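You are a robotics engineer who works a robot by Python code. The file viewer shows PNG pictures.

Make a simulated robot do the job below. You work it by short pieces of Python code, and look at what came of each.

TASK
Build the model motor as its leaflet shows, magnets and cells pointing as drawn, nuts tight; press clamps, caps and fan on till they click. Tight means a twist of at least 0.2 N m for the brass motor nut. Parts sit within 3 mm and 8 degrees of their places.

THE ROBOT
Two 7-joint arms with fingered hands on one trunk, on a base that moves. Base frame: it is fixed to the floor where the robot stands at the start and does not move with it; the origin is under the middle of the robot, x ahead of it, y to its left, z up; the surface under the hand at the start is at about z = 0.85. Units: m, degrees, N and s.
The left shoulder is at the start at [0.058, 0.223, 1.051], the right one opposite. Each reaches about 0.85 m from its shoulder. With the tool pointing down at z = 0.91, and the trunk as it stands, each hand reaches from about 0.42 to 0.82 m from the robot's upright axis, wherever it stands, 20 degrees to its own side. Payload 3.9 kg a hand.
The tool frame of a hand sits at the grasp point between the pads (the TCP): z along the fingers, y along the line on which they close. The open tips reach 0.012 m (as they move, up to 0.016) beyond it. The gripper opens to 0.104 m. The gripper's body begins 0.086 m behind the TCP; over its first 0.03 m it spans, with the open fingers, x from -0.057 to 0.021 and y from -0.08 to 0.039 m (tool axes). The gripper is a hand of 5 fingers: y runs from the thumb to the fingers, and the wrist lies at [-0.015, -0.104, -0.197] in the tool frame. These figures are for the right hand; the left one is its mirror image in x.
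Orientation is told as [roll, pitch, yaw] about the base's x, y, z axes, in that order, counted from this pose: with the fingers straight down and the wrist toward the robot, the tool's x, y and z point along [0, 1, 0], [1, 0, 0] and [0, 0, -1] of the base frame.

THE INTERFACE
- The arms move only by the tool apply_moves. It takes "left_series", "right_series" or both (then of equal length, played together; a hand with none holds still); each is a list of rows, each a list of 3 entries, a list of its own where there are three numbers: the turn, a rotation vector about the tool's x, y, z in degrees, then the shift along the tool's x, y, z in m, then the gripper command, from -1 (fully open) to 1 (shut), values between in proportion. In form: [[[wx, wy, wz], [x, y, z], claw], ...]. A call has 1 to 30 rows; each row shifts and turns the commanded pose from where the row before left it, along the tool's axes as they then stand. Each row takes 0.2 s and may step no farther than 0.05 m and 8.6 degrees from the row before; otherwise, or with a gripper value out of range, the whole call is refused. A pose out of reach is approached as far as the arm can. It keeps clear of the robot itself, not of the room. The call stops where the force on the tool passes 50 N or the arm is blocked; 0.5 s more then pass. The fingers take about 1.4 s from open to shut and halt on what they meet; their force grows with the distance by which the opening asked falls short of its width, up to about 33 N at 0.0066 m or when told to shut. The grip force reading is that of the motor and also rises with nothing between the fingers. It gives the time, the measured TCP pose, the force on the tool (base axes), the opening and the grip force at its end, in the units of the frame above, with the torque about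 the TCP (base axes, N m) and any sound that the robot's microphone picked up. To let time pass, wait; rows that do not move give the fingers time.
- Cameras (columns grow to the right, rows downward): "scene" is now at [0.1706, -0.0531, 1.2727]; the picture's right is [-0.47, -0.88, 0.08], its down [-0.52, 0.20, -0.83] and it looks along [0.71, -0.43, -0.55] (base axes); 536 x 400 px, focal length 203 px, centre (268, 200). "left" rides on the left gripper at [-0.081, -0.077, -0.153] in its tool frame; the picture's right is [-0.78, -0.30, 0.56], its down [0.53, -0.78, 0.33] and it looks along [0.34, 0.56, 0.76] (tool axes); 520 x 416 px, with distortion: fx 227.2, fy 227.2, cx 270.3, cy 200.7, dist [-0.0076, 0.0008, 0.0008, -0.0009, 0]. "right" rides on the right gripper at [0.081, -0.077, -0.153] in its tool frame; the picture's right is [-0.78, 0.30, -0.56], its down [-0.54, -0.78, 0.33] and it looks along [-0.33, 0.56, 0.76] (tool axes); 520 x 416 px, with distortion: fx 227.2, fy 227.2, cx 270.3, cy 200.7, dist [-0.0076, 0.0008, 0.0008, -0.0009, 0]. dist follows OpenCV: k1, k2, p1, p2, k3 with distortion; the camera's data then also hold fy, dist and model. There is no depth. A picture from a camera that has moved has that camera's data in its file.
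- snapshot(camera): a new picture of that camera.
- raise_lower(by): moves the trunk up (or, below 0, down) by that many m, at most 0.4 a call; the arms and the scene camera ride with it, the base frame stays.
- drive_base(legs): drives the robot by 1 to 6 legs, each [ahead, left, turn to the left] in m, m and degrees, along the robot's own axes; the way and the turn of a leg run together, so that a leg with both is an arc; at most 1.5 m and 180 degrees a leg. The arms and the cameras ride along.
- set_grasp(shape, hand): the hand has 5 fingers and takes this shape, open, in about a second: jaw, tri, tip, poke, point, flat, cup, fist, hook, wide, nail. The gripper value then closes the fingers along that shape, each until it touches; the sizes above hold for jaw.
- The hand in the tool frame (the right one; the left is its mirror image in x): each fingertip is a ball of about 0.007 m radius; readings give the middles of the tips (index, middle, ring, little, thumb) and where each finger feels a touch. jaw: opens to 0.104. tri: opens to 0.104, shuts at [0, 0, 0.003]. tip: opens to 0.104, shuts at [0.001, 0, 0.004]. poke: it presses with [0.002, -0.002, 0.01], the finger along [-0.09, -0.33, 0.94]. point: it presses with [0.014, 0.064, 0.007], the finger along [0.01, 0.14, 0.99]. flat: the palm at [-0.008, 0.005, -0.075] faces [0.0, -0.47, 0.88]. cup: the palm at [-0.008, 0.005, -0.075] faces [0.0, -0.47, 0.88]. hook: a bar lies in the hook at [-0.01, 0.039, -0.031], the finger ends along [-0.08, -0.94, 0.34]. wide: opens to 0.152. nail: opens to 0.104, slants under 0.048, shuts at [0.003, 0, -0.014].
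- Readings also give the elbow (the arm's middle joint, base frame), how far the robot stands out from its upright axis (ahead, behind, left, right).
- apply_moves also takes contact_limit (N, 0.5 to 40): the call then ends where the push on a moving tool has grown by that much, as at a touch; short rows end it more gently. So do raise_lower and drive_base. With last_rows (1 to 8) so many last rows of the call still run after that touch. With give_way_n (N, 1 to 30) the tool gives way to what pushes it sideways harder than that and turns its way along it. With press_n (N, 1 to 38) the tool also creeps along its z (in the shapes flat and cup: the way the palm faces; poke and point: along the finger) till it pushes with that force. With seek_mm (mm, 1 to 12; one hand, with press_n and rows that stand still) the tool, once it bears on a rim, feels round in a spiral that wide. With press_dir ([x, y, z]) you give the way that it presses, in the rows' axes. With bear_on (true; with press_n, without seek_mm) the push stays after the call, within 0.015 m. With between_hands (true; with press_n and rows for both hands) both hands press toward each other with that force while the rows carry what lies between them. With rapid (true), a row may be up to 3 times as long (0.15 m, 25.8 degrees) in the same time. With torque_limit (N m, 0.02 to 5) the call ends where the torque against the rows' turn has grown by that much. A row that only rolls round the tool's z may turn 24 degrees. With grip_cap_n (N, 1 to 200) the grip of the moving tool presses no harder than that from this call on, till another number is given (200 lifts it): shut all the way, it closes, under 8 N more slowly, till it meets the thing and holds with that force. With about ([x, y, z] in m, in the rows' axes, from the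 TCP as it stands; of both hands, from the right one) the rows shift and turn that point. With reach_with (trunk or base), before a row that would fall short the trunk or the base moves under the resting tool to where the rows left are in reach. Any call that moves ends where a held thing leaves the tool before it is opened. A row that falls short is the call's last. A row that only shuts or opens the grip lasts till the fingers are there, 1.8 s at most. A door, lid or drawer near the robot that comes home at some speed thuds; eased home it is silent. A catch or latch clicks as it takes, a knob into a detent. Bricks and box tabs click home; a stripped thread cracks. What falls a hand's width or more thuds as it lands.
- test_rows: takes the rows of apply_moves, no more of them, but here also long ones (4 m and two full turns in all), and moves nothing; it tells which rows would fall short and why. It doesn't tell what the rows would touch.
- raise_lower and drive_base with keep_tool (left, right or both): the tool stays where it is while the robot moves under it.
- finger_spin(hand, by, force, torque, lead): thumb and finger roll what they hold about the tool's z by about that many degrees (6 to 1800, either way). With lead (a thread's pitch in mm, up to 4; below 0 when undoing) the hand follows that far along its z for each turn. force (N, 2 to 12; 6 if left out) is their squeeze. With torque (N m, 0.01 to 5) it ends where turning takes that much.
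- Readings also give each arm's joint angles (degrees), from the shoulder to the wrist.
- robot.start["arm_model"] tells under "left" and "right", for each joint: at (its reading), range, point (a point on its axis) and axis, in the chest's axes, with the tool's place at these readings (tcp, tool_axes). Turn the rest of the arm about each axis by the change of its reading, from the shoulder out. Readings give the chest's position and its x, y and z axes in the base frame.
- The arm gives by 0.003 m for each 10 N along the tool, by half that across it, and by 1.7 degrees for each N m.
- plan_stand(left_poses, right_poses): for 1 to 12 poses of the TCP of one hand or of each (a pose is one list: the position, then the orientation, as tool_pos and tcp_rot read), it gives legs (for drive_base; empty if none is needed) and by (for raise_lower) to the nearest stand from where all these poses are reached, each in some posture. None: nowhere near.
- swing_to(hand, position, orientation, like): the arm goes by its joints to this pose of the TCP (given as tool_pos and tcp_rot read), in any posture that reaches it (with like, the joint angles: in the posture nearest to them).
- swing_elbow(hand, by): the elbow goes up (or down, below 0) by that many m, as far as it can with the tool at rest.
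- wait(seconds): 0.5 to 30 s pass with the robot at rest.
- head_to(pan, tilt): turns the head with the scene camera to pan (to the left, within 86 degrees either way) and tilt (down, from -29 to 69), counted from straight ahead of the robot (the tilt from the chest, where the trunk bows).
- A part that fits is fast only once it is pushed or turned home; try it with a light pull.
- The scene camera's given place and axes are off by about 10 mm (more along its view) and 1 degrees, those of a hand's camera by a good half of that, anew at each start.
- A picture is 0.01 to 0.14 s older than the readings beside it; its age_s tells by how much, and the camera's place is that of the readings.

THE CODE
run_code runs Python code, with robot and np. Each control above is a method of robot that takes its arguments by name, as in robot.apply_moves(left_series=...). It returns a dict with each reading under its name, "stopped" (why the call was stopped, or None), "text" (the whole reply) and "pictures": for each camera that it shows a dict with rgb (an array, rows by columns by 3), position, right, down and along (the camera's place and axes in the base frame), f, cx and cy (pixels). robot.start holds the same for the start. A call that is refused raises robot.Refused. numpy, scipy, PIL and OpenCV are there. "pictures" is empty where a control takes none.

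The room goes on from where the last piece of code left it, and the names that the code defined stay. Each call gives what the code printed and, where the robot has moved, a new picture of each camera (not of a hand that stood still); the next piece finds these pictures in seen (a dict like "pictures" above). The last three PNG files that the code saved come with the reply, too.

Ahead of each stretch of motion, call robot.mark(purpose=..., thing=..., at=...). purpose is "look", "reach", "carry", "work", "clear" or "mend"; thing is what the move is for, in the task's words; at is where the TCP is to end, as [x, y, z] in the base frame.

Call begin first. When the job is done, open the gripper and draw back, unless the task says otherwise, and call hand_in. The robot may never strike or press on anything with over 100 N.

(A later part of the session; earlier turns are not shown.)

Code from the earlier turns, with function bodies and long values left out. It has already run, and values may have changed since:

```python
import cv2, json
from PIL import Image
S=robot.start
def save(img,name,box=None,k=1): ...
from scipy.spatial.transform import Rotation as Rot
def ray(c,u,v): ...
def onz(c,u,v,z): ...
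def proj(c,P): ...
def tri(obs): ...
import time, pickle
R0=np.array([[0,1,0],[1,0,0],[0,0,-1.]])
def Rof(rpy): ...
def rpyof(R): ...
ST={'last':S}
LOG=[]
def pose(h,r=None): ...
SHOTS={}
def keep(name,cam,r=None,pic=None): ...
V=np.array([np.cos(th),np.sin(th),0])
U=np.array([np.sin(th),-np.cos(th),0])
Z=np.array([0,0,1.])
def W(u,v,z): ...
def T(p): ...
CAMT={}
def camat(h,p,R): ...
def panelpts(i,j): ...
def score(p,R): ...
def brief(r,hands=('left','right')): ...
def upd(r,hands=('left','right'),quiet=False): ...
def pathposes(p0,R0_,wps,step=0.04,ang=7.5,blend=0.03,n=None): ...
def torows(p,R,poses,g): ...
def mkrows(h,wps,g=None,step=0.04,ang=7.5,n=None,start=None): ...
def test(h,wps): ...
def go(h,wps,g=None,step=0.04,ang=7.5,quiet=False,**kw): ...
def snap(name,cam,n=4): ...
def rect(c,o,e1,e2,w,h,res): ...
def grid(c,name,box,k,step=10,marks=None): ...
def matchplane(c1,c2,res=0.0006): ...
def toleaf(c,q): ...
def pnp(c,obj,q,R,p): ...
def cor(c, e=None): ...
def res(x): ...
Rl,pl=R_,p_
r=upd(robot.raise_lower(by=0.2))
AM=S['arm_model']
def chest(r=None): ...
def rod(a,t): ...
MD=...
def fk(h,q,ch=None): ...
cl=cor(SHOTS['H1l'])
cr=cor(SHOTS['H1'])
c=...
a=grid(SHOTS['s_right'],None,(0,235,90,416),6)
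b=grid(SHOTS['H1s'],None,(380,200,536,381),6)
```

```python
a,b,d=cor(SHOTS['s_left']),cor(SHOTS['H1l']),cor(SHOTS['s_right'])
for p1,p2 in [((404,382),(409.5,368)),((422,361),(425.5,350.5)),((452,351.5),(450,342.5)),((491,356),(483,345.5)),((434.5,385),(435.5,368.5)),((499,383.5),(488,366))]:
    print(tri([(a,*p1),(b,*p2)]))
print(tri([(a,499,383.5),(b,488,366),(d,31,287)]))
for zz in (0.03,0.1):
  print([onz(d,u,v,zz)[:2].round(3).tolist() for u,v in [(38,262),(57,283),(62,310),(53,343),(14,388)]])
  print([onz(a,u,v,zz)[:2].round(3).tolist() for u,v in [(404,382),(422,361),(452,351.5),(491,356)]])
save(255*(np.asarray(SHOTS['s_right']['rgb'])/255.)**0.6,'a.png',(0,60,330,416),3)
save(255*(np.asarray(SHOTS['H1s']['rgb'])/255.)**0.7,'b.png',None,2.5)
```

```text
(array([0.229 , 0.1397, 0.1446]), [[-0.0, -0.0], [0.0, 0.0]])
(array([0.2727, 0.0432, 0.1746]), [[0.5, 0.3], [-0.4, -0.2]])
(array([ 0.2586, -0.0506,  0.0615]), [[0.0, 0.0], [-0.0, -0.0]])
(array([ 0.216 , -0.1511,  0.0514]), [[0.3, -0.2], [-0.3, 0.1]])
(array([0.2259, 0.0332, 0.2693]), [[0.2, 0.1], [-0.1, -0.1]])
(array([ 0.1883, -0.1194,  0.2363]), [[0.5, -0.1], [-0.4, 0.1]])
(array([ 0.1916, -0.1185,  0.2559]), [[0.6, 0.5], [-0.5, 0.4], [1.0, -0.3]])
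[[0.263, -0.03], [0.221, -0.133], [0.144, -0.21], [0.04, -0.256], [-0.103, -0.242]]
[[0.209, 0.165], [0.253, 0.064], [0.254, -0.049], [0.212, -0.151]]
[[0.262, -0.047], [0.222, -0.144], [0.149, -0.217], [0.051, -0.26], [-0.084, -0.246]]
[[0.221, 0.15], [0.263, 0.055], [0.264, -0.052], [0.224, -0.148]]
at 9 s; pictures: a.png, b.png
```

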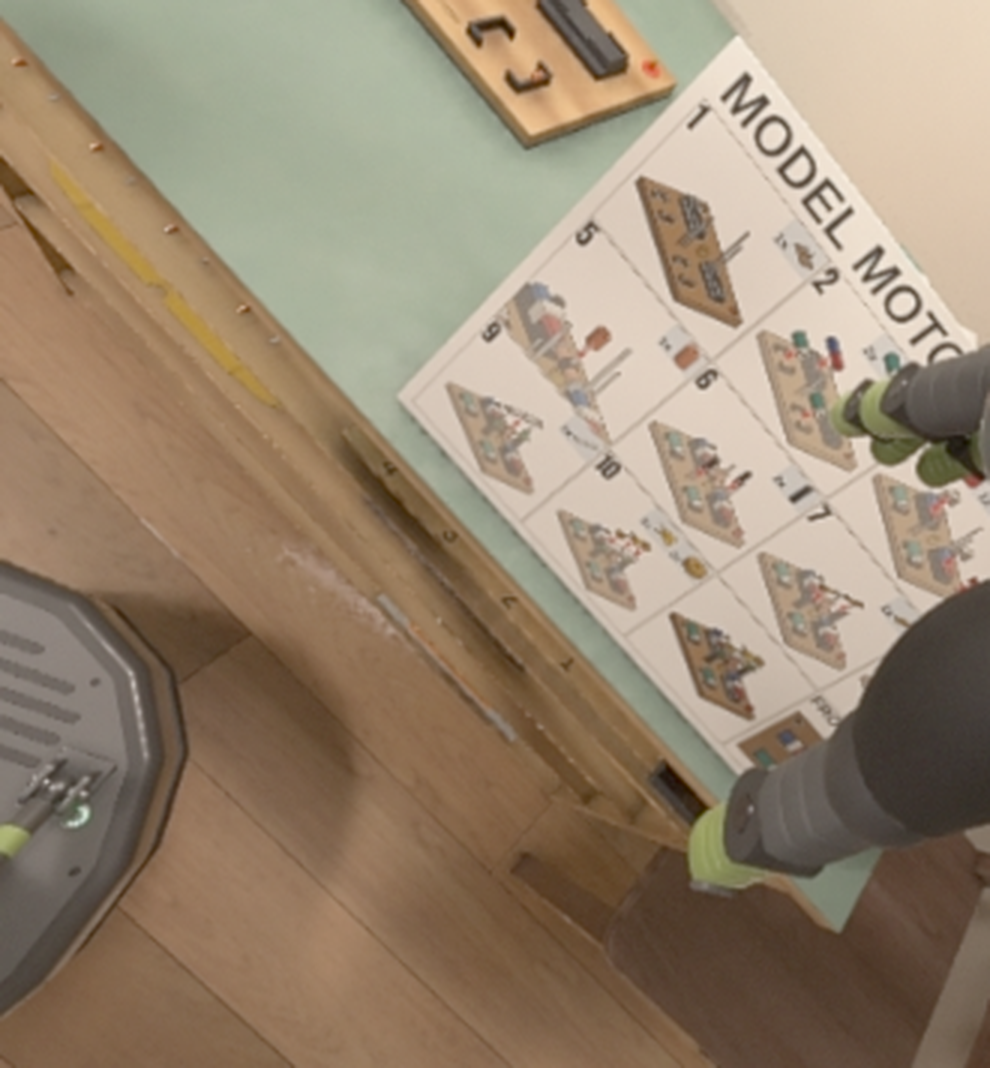

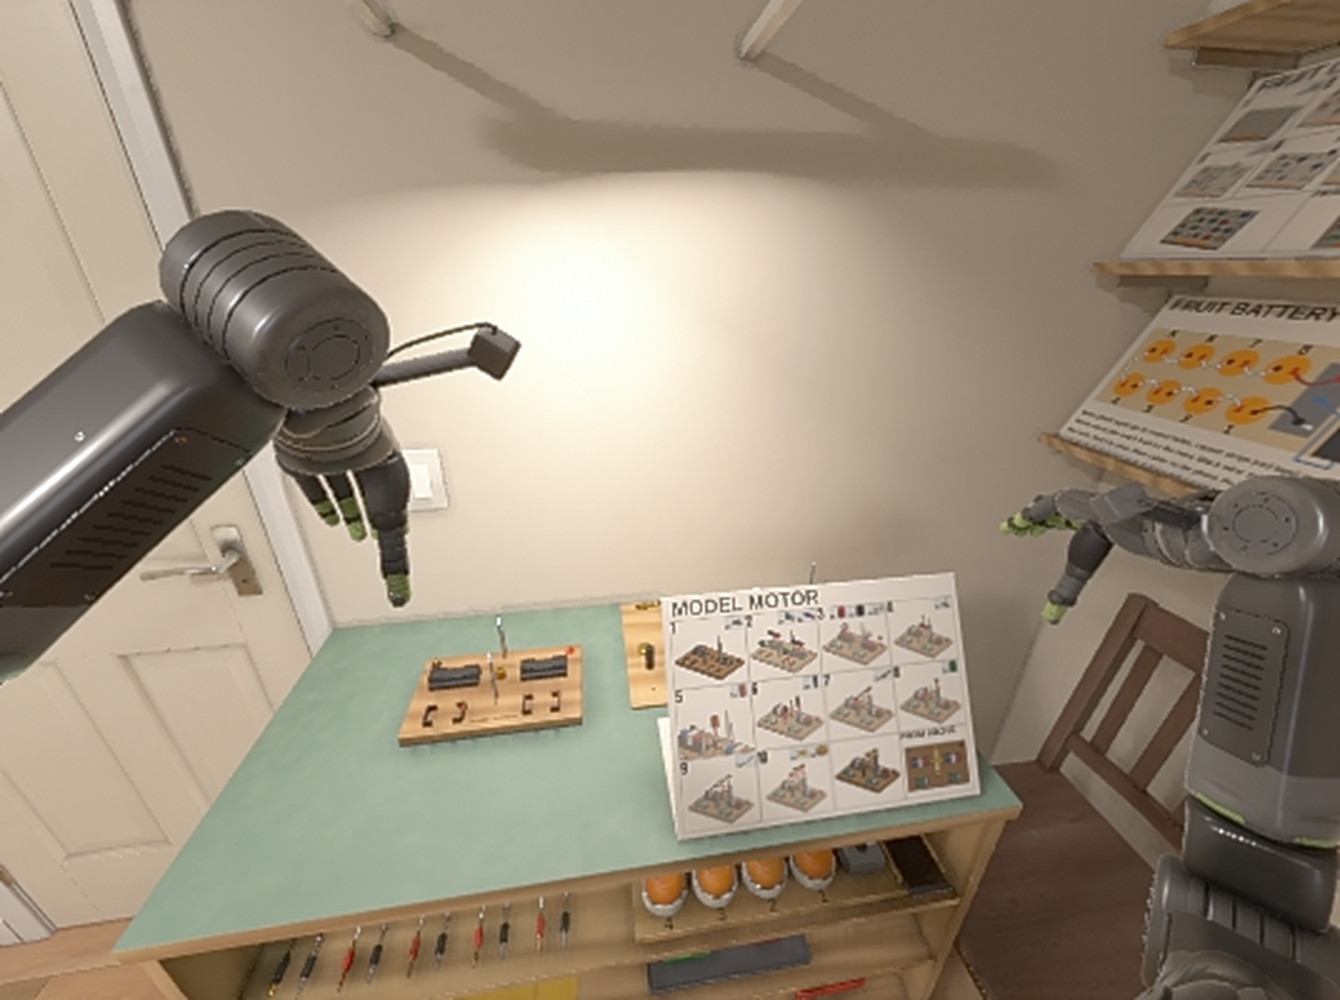

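```python
def swivel(pts):
    s,e,w=pts[1],pts[3],pts[5]; n=(w-s)/np.linalg.norm(w-s); up=Z-n*(n@Z); up/=np.linalg.norm(up); rt=np.cross(n,up)
    d=e-s; return np.degrees(np.arctan2(d@rt,d@up))   # 0: elbow up, 90: to the right, 180: down
def ik(h,p,R,q0,sw=None,ch=None,it=60):
    q=np.array(q0,float); rg=MD[h]['rg']
    for k in range(it):
        pp,RR,pts,ax=fk(h,q,ch)
        e=np.r_[p-pp,0.25*Rot.from_matrix(R@RR.T).as_rotvec()]
        J=np.vstack([np.cross(ax,pp-pts).T,0.25*ax.T])
        if sw is not None:
            s0=swivel(pts); js=np.zeros(7)
            for j in range(4):
                p2=pts.copy(); 
                for m in (1,3,5):
                    if m>j: p2[m]=pts[m]+1e-4*np.cross(ax[j],pts[m]-pts[j])
                js[j]=np.radians((swivel(p2)-s0+180)%360-180)/1e-4
            e=np.r_[e,0.05*np.radians((sw-s0+180)%360-180)]; J=np.vstack([J,0.05*js])
        if np.abs(e).max()<2e-4: break
        dq=np.degrees(J.T@np.linalg.solve(J@J.T+2e-5*np.eye(len(e)),e)); m=np.abs(dq).max()
        if m>20: dq*=20/m
        q=np.clip(q+dq,rg[:,0],rg[:,1])
    return q,np.abs(e).max()
def dleaf(P):
    l=(np.atleast_2d(P)-pl)@Rl
    d=np.stack([np.maximum(0,np.maximum(-l[:,0],l[:,0]-0.421)),np.maximum(0,np.maximum(-l[:,1],l[:,1]-0.3)),l[:,2]-0.002],1)
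    return np.linalg.norm(d,axis=1)
def armclear(h,q,ch=None):
    p,R,pts,ax=fk(h,q,ch); t=np.linspace(0,1,9)[:,None]
    seg=lambda a,b:a+(b-a)*t
    sx=1 if h=='right' else -1
    c=[dleaf(seg(pts[1],pts[3])).min()-0.06, dleaf(seg(pts[3],pts[5])).min()-0.05, dleaf(pts[5]).min()-0.058,
       dleaf(seg(pts[5],p+R@np.array([-0.015*sx,-0.02,-0.08]))).min()-0.05, dleaf(p+R@np.array([0.081*sx,-0.077,-0.153])).min()-0.025]
    return min(c)
def chestat(u,v,phi,by=0.2):
    hd=np.radians(-20.4+phi); Rz=Rot.from_euler('z',hd).as_matrix()
    f=by/0.2; x=0.0156+(-0.032-0.0156)*f; z=1.0574+0.2028*f; pit=9.6*(1-f)
    return W(u,v,0)+Rz@np.array([x,0,z]),Rz@Rot.from_euler('y',pit,degrees=True).as_matrix()
def RT(yaw,pitch=0,roll=0): return Rot.from_euler('z',-20.4+yaw,degrees=True).as_matrix()@Rot.from_euler('xy',[roll,pitch],degrees=True).as_matrix()@R0
SEEDS=[[60,90,0,80,60,-60,20],[100,60,-40,70,0,-30,0],[20,100,60,80,0,-40,0],[90,90,-60,80,-60,-40,60]]
def feas(p,R,ch,sws=(15,35,55,75),h='right'):
    out=[]
    for sw in sws:
        best=None
        for s0 in SEEDS[:2]:
            q,e=ik(h,p,R,s0,sw,ch,40)
            if e<1e-3:
                rg=MD[h]['rg']; mg=min((q-rg[:,0]).min(),(rg[:,1]-q).min()); best=(round(armclear(h,q,ch),3),int(mg),q.round().astype(int).tolist()); break
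        out.append(best)
    return out
t0=time.time()
tg=[('far R',0.51,0.94,0.875),('near R',0.48,0.77,0.875),('near M',0.3,0.77,0.875),('far L',0.1,0.95,0.875),('near L',0.15,0.78,0.89),('magL',-0.235,0.79,0.895),('top',-0.16,0.83,0.99),('cellL',-0.235,0.71,0.885)]
for st in [(0.15,0.155,55),(0.12,0.155,75)]:
    ch=chestat(*st); print(st)
    for n,u,v,z in tg:
        print('  ',n,feas(W(u,v,z),RT(0),ch,(15,40,65)))
print(time.time()-t0)
```

```text
(0.15, 0.155, 55)
   far R [(np.float64(0.057), 43, [-22, 95, -53, 50, 25, 15, 121]), (np.float64(0.036), 4, [90, 97, -143, 50, 144, -16, -18]), None]
   near R [None, (np.float64(-0.033), 24, [65, 121, -122, 100, 14, -15, 105]), (np.float64(-0.035), 15, [91, 131, -126, 100, 46, -26, 55])]
   near M [(np.float64(-0.016), 13, [-31, 116, -42, 114, 2, -36, 158]), (np.float64(-0.02), 30, [19, 105, -75, 114, 17, -40, 123]), (np.float64(-0.042), 18, [90, 110, -129, 114, 26, -48, 94])]
   far L [None, None, (np.float64(0.052), 37, [77, 64, -109, 62, 58, -43, 78])]
   near L [(np.float64(-0.003), 11, [-55, 135, -12, 110, 29, -37, 156]), (np.float64(-0.003), 14, [-52, 116, 1, 110, 35, -49, 130]), (np.float64(-0.007), 9, [102, 83, -137, 110, 34, -61, 109])]
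   magL [None, (np.float64(0.079), 6, [83, 8, -140, 25, 95, -55, 86]), (np.float64(0.059), 23, [79, 11, -115, 25, 71, -60, 85])]
   top [None, (np.float64(0.134), 1, [105, 25, -145, 57, 89, -54, 93]), (np.float64(0.1), 28, [95, 32, -118, 57, 69, -67, 90])]
   cellL [None, (np.float64(0.109), 4, [91, 9, -142, 51, 85, -57, 109]), (np.float64(0.059), 29, [83, 15, -118, 51, 64, -68, 106])]
(0.12, 0.155, 75)
   far R [None, None, (np.float64(0.002), 14, [107, 128, -132, 34, 131, -32, -36])]
   near R [None, None, None]
   near M [(np.float64(-0.018), 13, [45, 122, -126, 114, -16, -32, 159]), (np.float64(-0.026), 12, [70, 135, -131, 114, 8, -31, 116]), None]
   far L [(np.float64(0.117), 26, [-40, 109, -34, 78, 47, -16, 126]), (np.float64(0.104), 48, [11, 98, -64, 78, 54, -29, 99]), (np.float64(0.064), 9, [105, 102, -137, 78, 49, -42, 81])]
   near L [(np.float64(-0.001), 12, [-5, 115, -70, 120, 10, -41, 160]), (np.float64(-0.004), 24, [46, 114, -104, 120, 21, -47, 129]), (np.float64(-0.015), 21, [87, 123, -125, 120, 26, -57, 103])]
   magL [None, None, (np.float64(0.075), 29, [87, 55, -118, 73, 57, -67, 110])]
   top [(np.float64(0.197), 4, [-49, 143, -10, 88, 90, -35, 114]), (np.float64(0.171), 17, [-49, 126, 8, 88, 75, -53, 111]), (np.float64(0.123), 6, [117, 69, -140, 88, 61, -69, 103])]
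   cellL [None, None, (np.float64(0.082), 26, [88, 52, -121, 86, 55, -74, 124])]
3.201118230819702
at 9 s; pictures: none, as the robot has not moved
```

```python
p=W(0.42,0.735,1.18); R=RT(0,4)
t=test('right',[(p,R)])
if 'every row' in t['text']:
    robot.mark(purpose='look',thing='parts behind the leaflet',at=p.tolist())
    r=go('right',[(p,R)]); print(r['right_joint angles'],T(r['right_elbow']))
    c=snap('P1','right'); save(c['rgb'],'a.png',(0,60,330,350),4)
```

```text
every row is in reach
right fingertips at the last pose, as now bent (base frame): [[0.598, -0.664, 1.174], [0.593, -0.681, 1.173], [0.587, -0.697, 1.177], [0.582, -0.71, 1.196], [0.487, -0.629, 1.183]]
t 11.4 stopped: None
  right uvz [0.4194 0.7353 1.1818] xyz [ 0.543  -0.6494  1.1818] rpy [-0.2, 3.9, -20.4] F [0.1, 0.1, -0.1] Tq [-0.01, -0.01, 0.02] gap 0.1036 gf 0.0
   > right joints allow a turn about the tool's z of: [60.0, -10.0]
[84.9, 50.5, -23.1, 36.5, 37.7, -86.2, -10.8] [0.3612 0.376  1.2582]
at 11 s; pictures: scene, right, a.png
```

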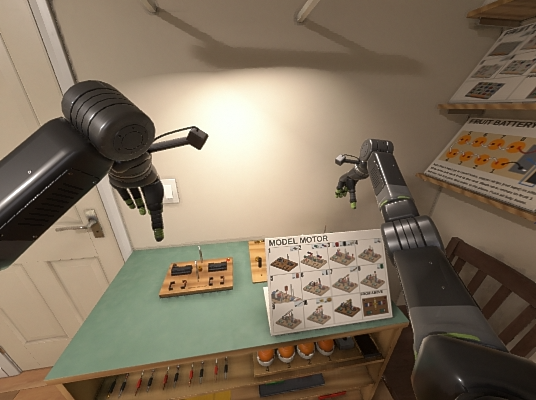

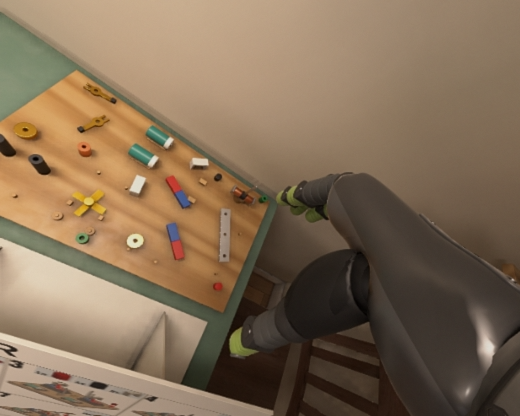

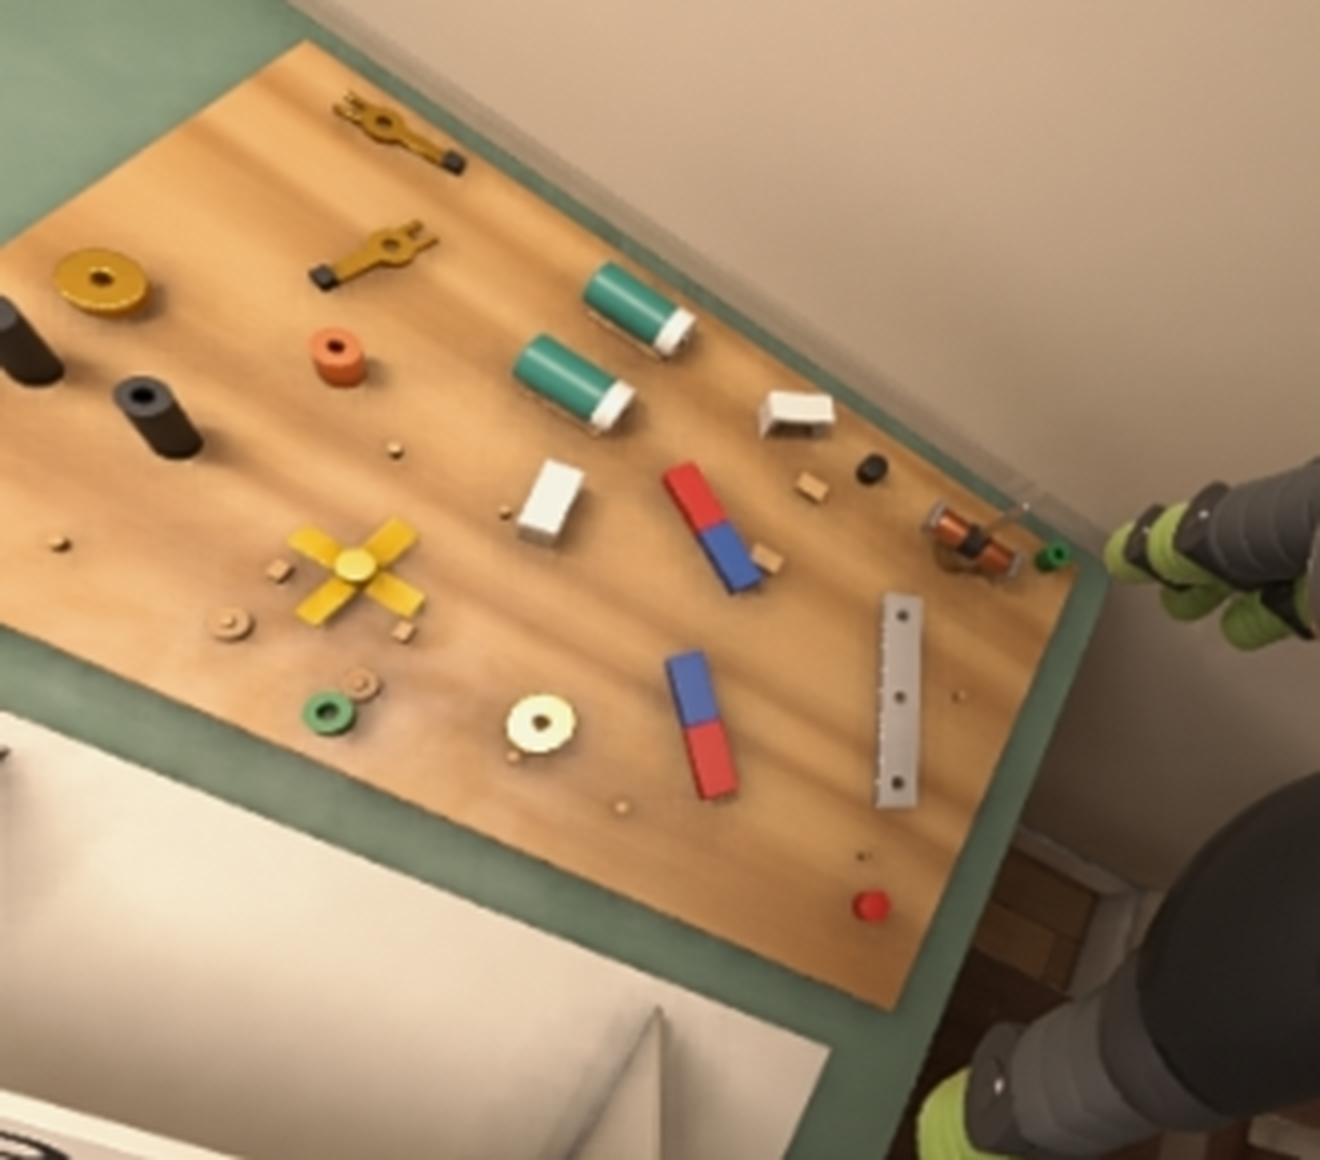

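```python
def topview(c,name,u0,u1,v0,v1,z,res=0.0004,tick=0.05,marks=None):
    im=rect(cor(c),W(u0,v1,z),U,-V,u1-u0,v1-v0,res).copy()
    for u in np.arange(np.ceil(u0/tick)*tick,u1,tick):
        X=int(round((u-u0)/res)); cv2.line(im,(X,0),(X,10),(255,255,0),1); cv2.putText(im,'%.3f'%u,(X-18,24),0,0.42,(255,255,0),1)
    for v in np.arange(np.ceil(v0/tick)*tick,v1,tick):
        Y=int(round((v1-v)/res)); cv2.line(im,(0,Y),(10,Y),(255,255,0),1); cv2.putText(im,'%.3f'%v,(12,Y+4),0,0.42,(255,255,0),1)
    for m in (marks or []): cv2.drawMarker(im,(int(round((m[0]-u0)/res)),int(round((v1-m[1])/res))),(0,255,255),cv2.MARKER_CROSS,13,1)
    if name: Image.fromarray(im).save(name)
    return im
_=topview(SHOTS['P1'],'a.png',0.02,0.58,0.62,1.02,0.865)
c=cor(SHOTS['P1'])
print('leaf top',tri([(c,273,410),(cor(SHOTS['H1']),248,219)]),T(pl+0.421*Rl[:,0]))
for n,a,b in [('rotor top',(256.5,186.5),(200,171.5)),('green',(263.5,198.3),(211.8,188.5)),('brush hole',(95.3,90),(52,145)),('board BL',(76.5,69.5),(32,136)),('cap',(218,176),(169.8,180))]:
    P,e=tri([(c,*a),(cor(SHOTS['H1']),*b)]); print(n,T(P),e)
P,e=tri([(c,76.5,69.5),(cor(SHOTS['H1l']),417.5,81.3)]); print(T(P),e)
P,e=tri([(c,24.7,129),(cor(SHOTS['H1l']),454.3,115.7)]); print(T(P),e)
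P,e=tri([(c,83.5,146),(cor(SHOTS['H1l']),494.8,90)]); print(T(P),e)
P,e=tri([(c,35.3,158.3),(cor(SHOTS['H1l']),495.5,109)]); print(T(P),e)
```

```text
leaf top (array([ 0.4109, -0.7039,  1.1121]), [[0.0, 0.0], [-0.0, 0.0]]) [0.5164 0.6282 1.1131]
rotor top [0.4523 0.9296 0.9488] [[-0.8, -0.1], [0.6, -0.1]]
green [0.5042 0.959  0.8785] [[-0.2, -0.0], [0.1, -0.0]]
brush hole [0.1013 0.9532 0.8633] [[0.1, 0.1], [-0.1, -0.0]]
board BL [0.052  0.9709 0.8573] [[-0.1, -0.1], [0.1, 0.0]]
cap [0.383  0.9394 0.878 ] [[-0.1, -0.0], [0.1, -0.0]]
[0.0474 0.9761 0.8503] [[0.1, -0.5], [0.2, 0.3]]
[0.0854 0.819  0.8661] [[0.1, -1.0], [0.5, 0.5]]
[0.1622 0.8414 0.8762] [[0.1, -0.9], [0.6, 0.5]]
[0.1408 0.7795 0.8993] [[0.1, -1.3], [0.8, 0.7]]
at 11 s; pictures: a.png
```

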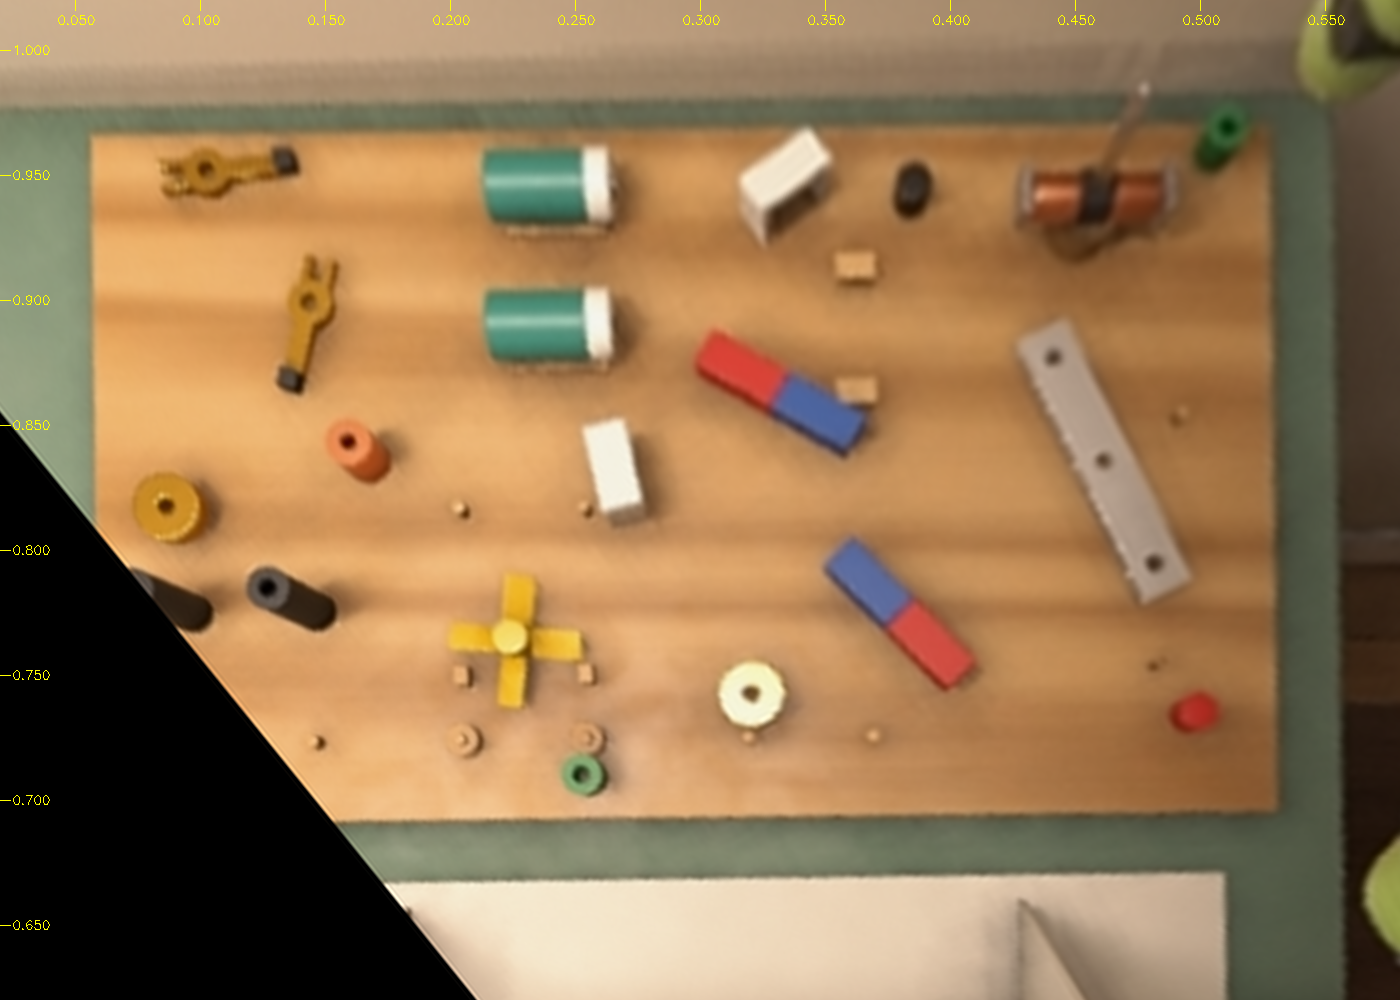

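```python
def simrows(h,q,poses,ch=None,sub=3):
    qs=[]; p0,R0_,_,_=fk(h,q,ch); err=0
    for p,R in poses:
        for (pp,RR) in pathposes(p0,R0_,[(p,R)],n=sub):
            q,e=ik(h,pp,RR,q,None,ch,15)
        qs.append(q); p0,R0_=p,R; err=max(err,e)
    return qs,err
recs=[S]+LOG
for a,b in zip(recs[:-1],recs[1:]):
    q=np.array(a['right_joint angles']); qb=np.array(b['right_joint angles'])
    p,R,pts,_=fk('right',q,chest(b)); pb,Rb,ptsb,_=fk('right',qb,chest(b))
    qs,e=simrows('right',q,pathposes(p,R,[(pb,Rb)]),chest(b))
    print(qb,qs[-1].round(),'swivel start %.0f real %.0f sim %.0f'%(swivel(pts),swivel(ptsb),swivel(fk('right',qs[-1],chest(b))[2])),e)
c=cor(SHOTS['P1'])
grid(SHOTS['P1'],'a.png',(200,150,300,340),6)
print(T(onz(c,277,197,0.85)), T(onz(c,262,262,0.0)),T(onz(c,283,285,0.0)),T(onz(c,256,268,0.08)))
```

```text
[  29.1   78.5   23.1  139.3   55.  -107.7   63.3] [  36.   74.   19.  139.   53. -111.   60.] swivel start 120 real 122 sim 127 0.00016982172483194274
[   0.3   60.9   63.9  136.2   53.2 -105.6   36.7] [  16.   56.   55.  136.   48. -114.   30.] swivel start 123 real 145 sim 156 0.00014964477564727297
[   2.3   53.1   79.6  115.    59.  -100.4    9.5] [   2.   53.   80.  115.   59. -100.   10.] swivel start 145 real 164 sim 163 7.847794430304589e-05
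[   6.6   51.6   65.7  112.9   49.7 -100.8    8.3] [ -1.  54.  68. 113.  53. -97.  12.] swivel start 174 real 167 sim 161 3.5202543931855956e-05
[ 84.9  50.5 -23.1  36.5  37.7 -86.2 -10.8] [ 86.  52. -28.  37.  42. -85. -10.] swivel start 167 real 152 sim 148 0.00018011804968637302
[0.5493 1.0046 0.85  ] [1.0012 1.0845 0.    ] [1.2109 1.0199 0.    ] [0.9386 1.0103 0.08  ]
at 11 s; pictures: a.png
```

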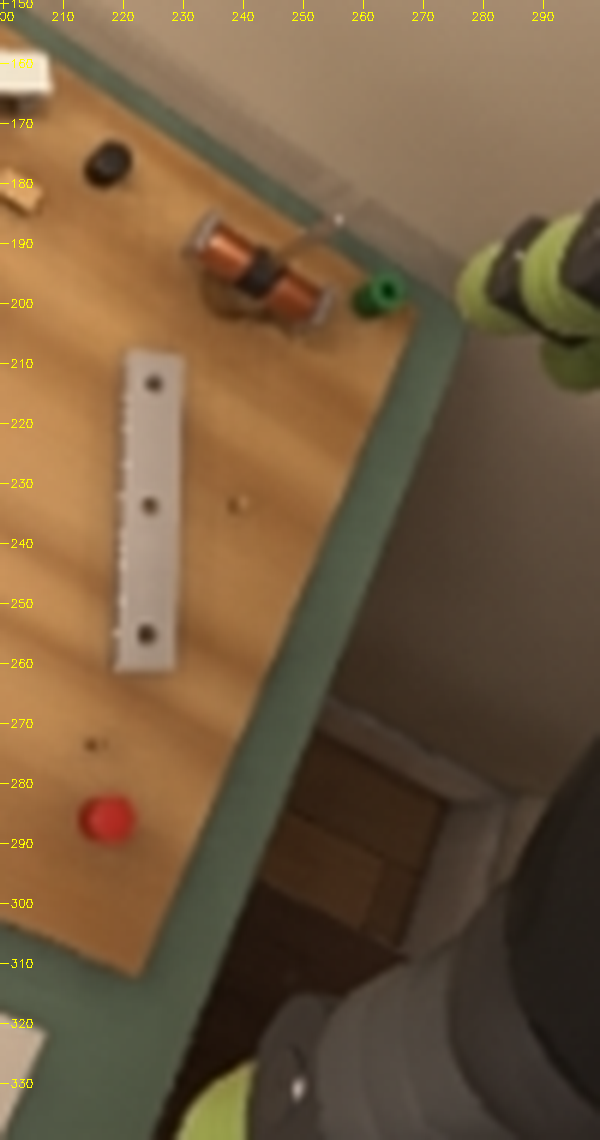

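```python
for h in ['right','left']:
    p,R,pts,ax=fk(h,np.zeros(7),(np.zeros(3),np.eye(3))); print(h,p,'\n',R,'\n',np.c_[pts,ax])
a=grid(SHOTS['H1l'],None,(205,20,290,95),7); b=grid(SHOTS['H1s'],None,(150,168,200,218),10.5)
Image.fromarray(np.hstack([a,b[:a.shape[0]]])).save('a.png')
```

```text
right [ 0.0042 -0.2076 -0.8496] 
 [[ 0.0003  0.7992 -0.6011]
 [ 1.     -0.0015 -0.0015]
 [-0.0021 -0.6011 -0.7992]] 
 [[ 0.0389 -0.1514  0.0008 -0.0003 -1.      0.002 ]
 [ 0.0389 -0.2209  0.0009 -1.      0.0003 -0.0009]
 [ 0.039  -0.2212 -0.0974  0.0009 -0.0021 -1.    ]
 [ 0.0591 -0.2216 -0.3266 -0.0003 -1.      0.0021]
 [ 0.0391 -0.2218 -0.4235  0.0009 -0.0021 -1.    ]
 [ 0.0393 -0.2222 -0.6291 -0.0002 -1.      0.0021]
 [ 0.0393 -0.2222 -0.6841  0.0009 -0.0021 -1.    ]]
left [ 0.0045  0.2086 -0.8504] 
 [[ 0.0005  0.7991 -0.6011]
 [ 1.     -0.0016 -0.0014]
 [-0.002  -0.6011 -0.7991]] 
 [[ 0.039   0.1557  0.0002 -0.0003 -1.      0.002 ]
 [ 0.039   0.2252  0.0001  1.     -0.0003  0.0008]
 [ 0.0391  0.225  -0.0982 -0.0008  0.0019  1.    ]
 [ 0.0593  0.2246 -0.3275 -0.0003 -1.      0.0019]
 [ 0.0394  0.2244 -0.4243 -0.0009  0.002   1.    ]
 [ 0.0396  0.224  -0.6299 -0.0004 -1.      0.002 ]
 [ 0.0396  0.2239 -0.685  -0.0009  0.002   1.    ]]
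at 11 s; pictures: a.png
```

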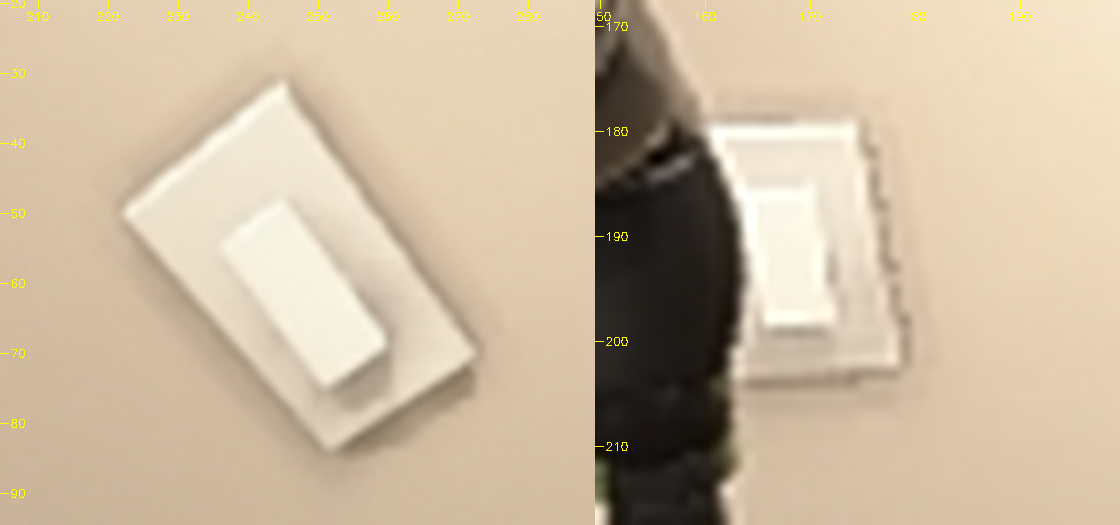

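```python
print([ (T(P),e) for P,e in [tri([(cor(SHOTS['H1l']),272.5,70),(cor(SHOTS['H1s']),178,202.5)]),tri([(cor(SHOTS['H1l']),245,31.5),(cor(SHOTS['H1s']),174,179.3)])]])
MZ={}
for h in ['right','left']:
    p,R,pts,ax=fk(h,np.zeros(7),(np.zeros(3),np.eye(3))); MZ[h]=dict(p=p,R=R,pts=pts,ax=ax,wt=R.T@(pts[5]-p))
def dec3(R,a1,a2,a3):
    # R = rot(a1,t1) rot(a2,t2) rot(a3,t3); both solutions
    A=a1@(a3-a2*(a2@a3)); B=a1@np.cross(a2,a3); C=a1@R@a3-(a1@a2)*(a2@a3)
    r=np.hypot(A,B); ph=np.arctan2(B,A); d=np.arccos(np.clip(C/r,-1,1)); out=[]
    def sub1(a,x,y):
        x=x-a*(a@x); y=y-a*(a@y); return np.arctan2(a@np.cross(x,y),x@y)
    for t2 in (ph+d,ph-d):
        R2=rod(a2,t2); t1=sub1(a1,R2@a3,R@a3); t3=-sub1(a3,R2.T@a1,R.T@a1)
        out.append((np.degrees([t1,t2,t3])+180)%360-180)
    return out
def aik(h,p,R,sw,ch):
    m=MZ[h]; pc,Rc=ch; s0,e0,w0=m['pts'][1],m['pts'][3],m['pts'][5]; a=m['ax']; rg=MD[h]['rg']
    s=pc+Rc@s0; w=p+R@m['wt']; d=np.linalg.norm(w-s)
    x=w0-e0; y=s0-e0; A=y@(x-a[3]*(a[3]@x)); B=y@np.cross(a[3],x); C=(x@x+y@y-d*d)/2-(y@a[3])*(x@a[3]); r=np.hypot(A,B)
    if abs(C)>r: return []
    t4=max(((np.arctan2(B,A)+sg*np.arccos(C/r))+np.pi)%(2*np.pi)-np.pi for sg in (1,-1))
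    if not rg[3,0]<np.degrees(t4)<rg[3,1]: return []
    R4=rod(a[3],t4); n0=e0+R4@x-s0; n0/=np.linalg.norm(n0); k0=(e0-s0)-n0*(n0@(e0-s0)); k0/=np.linalg.norm(k0)
    n=(w-s)/d; up=Z-n*n[2]; up/=np.linalg.norm(up); k=up*np.cos(np.radians(sw))+np.cross(n,up)*np.sin(np.radians(sw))
    Rs=Rc.T@np.stack([n,k,np.cross(n,k)],1)@np.stack([n0,k0,np.cross(n0,k0)],1).T
    Rw=(Rc@Rs@R4).T@R@m['R'].T; out=[]
    for qs in dec3(Rs,a[0],a[1],a[2]):
        if (qs<rg[:3,0]).any() or (qs>rg[:3,1]).any(): continue
        for qw in dec3(Rw,a[4],a[5],a[6]):
            if (qw<rg[4:,0]).any() or (qw>rg[4:,1]).any(): continue
            out.append(np.r_[qs,np.degrees(t4),qw])
    return out
r=ST['last']; p,R,pts,_=fk('right',r['right_joint angles']); print(aik('right',p,R,swivel(pts),chest()),r['right_joint angles'])
def margin(h,q): rg=MD[h]['rg']; return min((q-rg[:,0]).min(),(rg[:,1]-q).min())
def best(p,R,ch,sws=range(-10,100,12),h='right',mm=8):
    b=None
    for sw in sws:
        for q in aik(h,p,R,sw,ch):
            if margin(h,q)<mm or q[3]<22: continue
            c=armclear(h,q,ch)
            if b is None or c>b[0]: b=(c,sw,q)
            break
    return b
PARTS=dict(brushA=(0.115,0.953,0.86,[5,-85,95]),brushB=(0.14,0.885,0.86,[-14,76,-104]),comm=(0.164,0.84,0.87,[0,45,90]),nut1=(0.087,0.817,0.862,[0,45,90]),nut2=(0.32,0.742,0.862,[60,90,120,-90]),
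 sp1=(0.095,0.776,0.89,[0,20,45,90]),sp2=(0.143,0.777,0.89,[0,20,45,90]),fan=(0.226,0.764,0.865,[42,90,132]),gr1=(0.254,0.71,0.87,[90,120,-90]),gr2=(0.504,0.957,0.87,[0,-30,-60]),
 cell1=(0.239,0.885,0.87,[0,90]),cell2=(0.239,0.94,0.87,[0,90]),cl1=(0.332,0.937,0.87,[35,-55]),cl2=(0.266,0.83,0.87,[15,105]),M1=(0.332,0.862,0.862,[152,-118,62,-28]),M2=(0.379,0.775,0.862,[-45,45,135,-135]),
 capK=(0.383,0.94,0.867,[0,-30]),capR=(0.495,0.735,0.867,[90,-90,-60,60]),rotor=(0.452,0.928,0.935,[0,-30,30]),bridge=(0.461,0.836,0.858,[26,-64,116,-154]),
 magL=(-0.235,0.779,0.89,[-90,-45,0,45,90,135,180]),magR=(-0.09,0.779,0.89,[-90,-45,0,45,90,135,180]),cellL=(-0.235,0.705,0.885,[0,90]),capL=(-0.277,0.824,0.88,[0,45,90]),studB=(-0.163,0.825,0.90,[-90,-45,0,45,90,135]),top=(-0.163,0.825,0.96,[-90,-45,0,45,90,135]))
def table(st):
    ch=chestat(*st); print(st,'shoulder',T(ch[0]+ch[1]@MZ['right']['pts'][1]))
    for n,(u,v,z,ys) in PARTS.items():
        o=[]
        for y in ys:
            b=best(W(u,v,z),RT(y),ch); o.append('%d: '%y+('--' if b is None else '%+.0f(sw%d)'%(b[0]*1000,b[1])))
        print('  %-7s'%n,' | '.join(o))
t0=time.time(); table((0.08,0.16,65,0.2)); table((0.06,0.16,60,0.12)); print(time.time()-t0)
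```

```text
[(array([-0.2524,  0.9558,  1.1134]), [[0.6, -0.1], [-0.3, -0.1]]), (array([-0.2393,  0.9225,  1.2335]), [[0.5, 0.0], [-0.2, -0.1]])]
[array([  84.9283,   50.4894,  -23.1181,   36.4673, -142.3057,   86.1951,  169.195 ]), array([ 84.9283,  50.4894, -23.1181,  36.4673,  37.6956, -86.1904, -10.8082])] [84.9, 50.5, -23.1, 36.5, 37.7, -86.2, -10.8]
(0.08, 0.16, 65, 0.2) shoulder [0.1671 0.3631 1.2611]
  brushA  5: +103(sw26) | -85: +33(sw38) | 95: --
  brushB  -14: +78(sw2) | 76: +104(sw14) | -104: +59(sw50)
  comm    0: +49(sw-10) | 45: +78(sw-10) | 90: +112(sw-10)
  nut1    0: +32(sw14) | 45: +61(sw2) | 90: +104(sw2)
  nut2    60: +11(sw-10) | 90: +49(sw-10) | 120: +77(sw-10) | -90: +41(sw-10)
  sp1     0: -4(sw38) | 20: +6(sw14) | 45: +32(sw-10) | 90: +71(sw38)
  sp2     0: -4(sw14) | 20: +6(sw14) | 45: +33(sw-10) | 90: +71(sw38)
  fan     42: +16(sw-10) | 90: +71(sw-10) | 132: +106(sw-10)
  gr1     90: +21(sw14) | 120: +64(sw2) | -90: +18(sw2)
  gr2     0: -- | -30: -2(sw74) | -60: +53(sw-10)
  cell1   0: +80(sw-10) | 90: +82(sw14)
  cell2   0: +107(sw-10) | 90: --
  cl1     35: +89(sw-10) | -55: +113(sw2)
  cl2     15: +44(sw-10) | 105: +99(sw-10)
  M1      152: -- | -118: +64(sw50) | 62: +76(sw-10) | -28: +55(sw14)
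  M2      -45: +6(sw2) | 45: +14(sw-10) | 135: -4(sw74) | -135: +102(sw-10)
  capK    0: +89(sw-10) | -30: +96(sw2)
  capR    90: -32(sw62) | -90: +28(sw-10) | -60: -15(sw2) | 60: -10(sw50)
  rotor   0: +109(sw-10) | -30: +119(sw-10) | 30: +65(sw38)
  bridge  26: -16(sw50) | -64: +65(sw-10) | 116: -- | -154: --
  magL    -90: -- | -45: +112(sw50) | 0: +109(sw50) | 45: +81(sw62) | 90: +91(sw50) | 135: -- | 180: --
  magR    -90: +88(sw50) | -45: +82(sw62) | 0: +49(sw62) | 45: +69(sw14) | 90: +98(sw26) | 135: +85(sw50) | 180: +51(sw50)
  cellL   0: +121(sw50) | 90: +75(sw62)
  capL    0: +97(sw50) | 45: +83(sw50) | 90: +56(sw50)
  studB   -90: -- | -45: +98(sw50) | 0: +87(sw62) | 45: +78(sw62) | 90: +75(sw62) | 135: --
  top     -90: -- | -45: +126(sw50) | 0: +116(sw62) | 45: +146(sw26) | 90: +105(sw62) | 135: +79(sw50)
(0.06, 0.16, 60, 0.12) shoulder [0.148  0.3642 1.1774]
  brushA  5: +96(sw-10) | -85: +10(sw50) | 95: --
  brushB  -14: +68(sw2) | 76: +84(sw2) | -104: +65(sw14)
  comm    0: +40(sw-10) | 45: +67(sw-10) | 90: +94(sw2)
  nut1    0: +23(sw14) | 45: +53(sw-10) | 90: +92(sw-10)
  nut2    60: +4(sw-10) | 90: +40(sw-10) | 120: +66(sw-10) | -90: +33(sw-10)
  sp1     0: -8(sw14) | 20: +1(sw-10) | 45: +27(sw-10) | 90: +71(sw26)
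  sp2     0: -8(sw-10) | 20: +2(sw-10) | 45: +28(sw-10) | 90: +71(sw14)
  fan     42: +8(sw-10) | 90: +63(sw-10) | 132: +92(sw-10)
  gr1     90: +21(sw-10) | 120: +61(sw-10) | -90: +12(sw2)
  gr2     0: -21(sw50) | -30: +41(sw-10) | -60: +34(sw2)
  cell1   0: +69(sw-10) | 90: +58(sw2)
  cell2   0: +94(sw-10) | 90: --
  cl1     35: +69(sw2) | -55: +94(sw2)
  cl2     15: +36(sw-10) | 105: +74(sw2)
  M1      152: -- | -118: +72(sw2) | 62: +63(sw-10) | -28: +55(sw-10)
  M2      -45: -3(sw2) | 45: +8(sw-10) | 135: +50(sw2) | -135: +89(sw-10)
  capK    0: +74(sw-10) | -30: +85(sw-10)
  capR    90: -32(sw38) | -90: +20(sw-10) | -60: -22(sw2) | 60: -14(sw62)
  rotor   0: +91(sw-10) | -30: +103(sw-10) | 30: +61(sw-10)
  bridge  26: +19(sw-10) | -64: +56(sw-10) | 116: -- | -154: -18(sw26)
  magL    -90: -- | -45: +80(sw50) | 0: +42(sw62) | 45: +95(sw38) | 90: +32(sw62) | 135: +26(sw50) | 180: --
  magR    -90: +30(sw62) | -45: +99(sw38) | 0: +72(sw38) | 45: +55(sw26) | 90: +91(sw14) | 135: +91(sw14) | 180: +12(sw62)
  cellL   0: +51(sw62) | 90: +94(sw38)
  capL    0: +63(sw50) | 45: +26(sw62) | 90: +29(sw50)
  studB   -90: +59(sw50) | -45: +37(sw62) | 0: +98(sw38) | 45: +106(sw26) | 90: +92(sw26) | 135: +19(sw50)
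  top     -90: -- | -45: +61(sw62) | 0: +123(sw38) | 45: +120(sw38) | 90: +117(sw26) | 135: +33(sw62)
4.459981918334961
at 11 s; pictures: none, as the robot has not moved
```

```python
print([(T(P),e) for P,e in [tri([(cor(SHOTS['H1l']),251.5,84),(cor(SHOTS['s_left']),196,19)])]])
NEED=dict(brushA=[(5,0,0)],brushB=[(76,0,0)],comm=[(60,0,0)],nut1=[(90,0,0)],nut2=[(100,0,0)],sp1=[(90,0,0)],sp2=[(90,0,0)],fan=[(90,0,0),(132,0,0)],gr1=[(120,0,0)],gr2=[(-30,0,0),(-15,-12,0),(0,-15,0)],
 cell1=[(0,0,0)],cell2=[(0,0,0)],cl1=[(35,0,0),(-55,0,0)],cl2=[(15,0,0),(105,0,0)],M1=[(62,0,0)],M2=[(45,0,10),(45,0,-10),(45,0,0)],capK=[(0,0,0)],capR=[(-90,0,0),(-105,0,0),(-120,0,0)],rotor=[(0,0,0)],bridge=[(-64,0,0)],
 magL=[(90,0,0)],magR=[(-90,0,0)],cellL=[(0,0,0)],capL=[(45,0,0),(0,0,0)],studB=[(90,0,0)],top=[(90,0,0)])
def evalst(st,show=False):
    ch=chestat(*st); o={}
    for n,opts in NEED.items():
        u,v,z,_=PARTS[n]; bb=(-0.1,0,None)
        for y in opts:
            b=best(W(u,v,z),RT(*y),ch,range(-10,80,15),mm=10)
            if b and b[0]>bb[0]: bb=b+(y,)
        o[n]=bb
        if show: print('%-7s'%n,'%+.0f'%(bb[0]*1000),bb[1],None if bb[2] is None else bb[2].round(),bb[3:] )
    c=np.array([b[0] for b in o.values()]); return -np.log(np.exp(-c/0.02).sum())*0.02,[n for n in o if o[n][0]<0.025]
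t0=time.time(); RS=[]
for by in (0.1,0.15,0.2):
  for phi in (45,55,65,75):
    for u0 in (0.03,0.06,0.09,0.12):
        RS.append((evalst((u0,0.16,phi,by)),(u0,phi,by)))
RS.sort(key=lambda a:-a[0][0])
for a in RS[:22]: print(a)
print(time.time()-t0)
```

```text
[(array([-0.345 ,  1.0028,  1.0829]), [[0.2, -0.2], [-0.2, 0.3]])]
((np.float64(0.007561599368082406), []), (0.12, 65, 0.2))
((np.float64(-0.001418453404079985), []), (0.12, 65, 0.15))
((np.float64(-0.0037250015071758325), ['M2']), (0.09, 65, 0.15))
((np.float64(-0.005081309162375167), []), (0.09, 55, 0.2))
((np.float64(-0.00738205530958288), ['M2']), (0.09, 55, 0.15))
((np.float64(-0.007530384085540753), ['M2']), (0.06, 55, 0.15))
((np.float64(-0.007739111781351152), ['M2']), (0.06, 55, 0.2))
((np.float64(-0.007913504382361384), []), (0.12, 55, 0.15))
((np.float64(-0.008991412503977121), ['M2']), (0.06, 65, 0.1))
((np.float64(-0.0109303485067156), ['M2']), (0.12, 75, 0.1))
((np.float64(-0.011496847561762556), ['M2']), (0.03, 55, 0.15))
((np.float64(-0.01274110805117315), ['gr2', 'M2']), (0.03, 55, 0.2))
((np.float64(-0.014715315055645318), ['gr2', 'M2']), (0.06, 65, 0.15))
((np.float64(-0.018846262795964207), ['M2', 'magL', 'studB']), (0.09, 55, 0.1))
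((np.float64(-0.019485748102632178), ['M2', 'magL', 'magR']), (0.09, 45, 0.1))
((np.float64(-0.022346054454660366), ['gr2', 'M2', 'magL', 'magR']), (0.03, 55, 0.1))
((np.float64(-0.022439628814083516), ['M2', 'magL', 'magR', 'studB']), (0.12, 55, 0.1))
((np.float64(-0.02245930475946767), ['M2', 'studB']), (0.06, 45, 0.1))
((np.float64(-0.023615150662824082), ['gr2', 'M2']), (0.03, 65, 0.1))
((np.float64(-0.02361915639965857), ['brushA', 'brushB', 'nut1', 'M2']), (0.09, 45, 0.15))
((np.float64(-0.023957378838751448), ['brushA', 'brushB', 'nut1', 'M2']), (0.06, 45, 0.15))
((np.float64(-0.02573496606193949), ['gr2', 'M2', 'magL', 'studB']), (0.03, 45, 0.1))
16.125483512878418
at 11 s; pictures: none, as the robot has not moved
```

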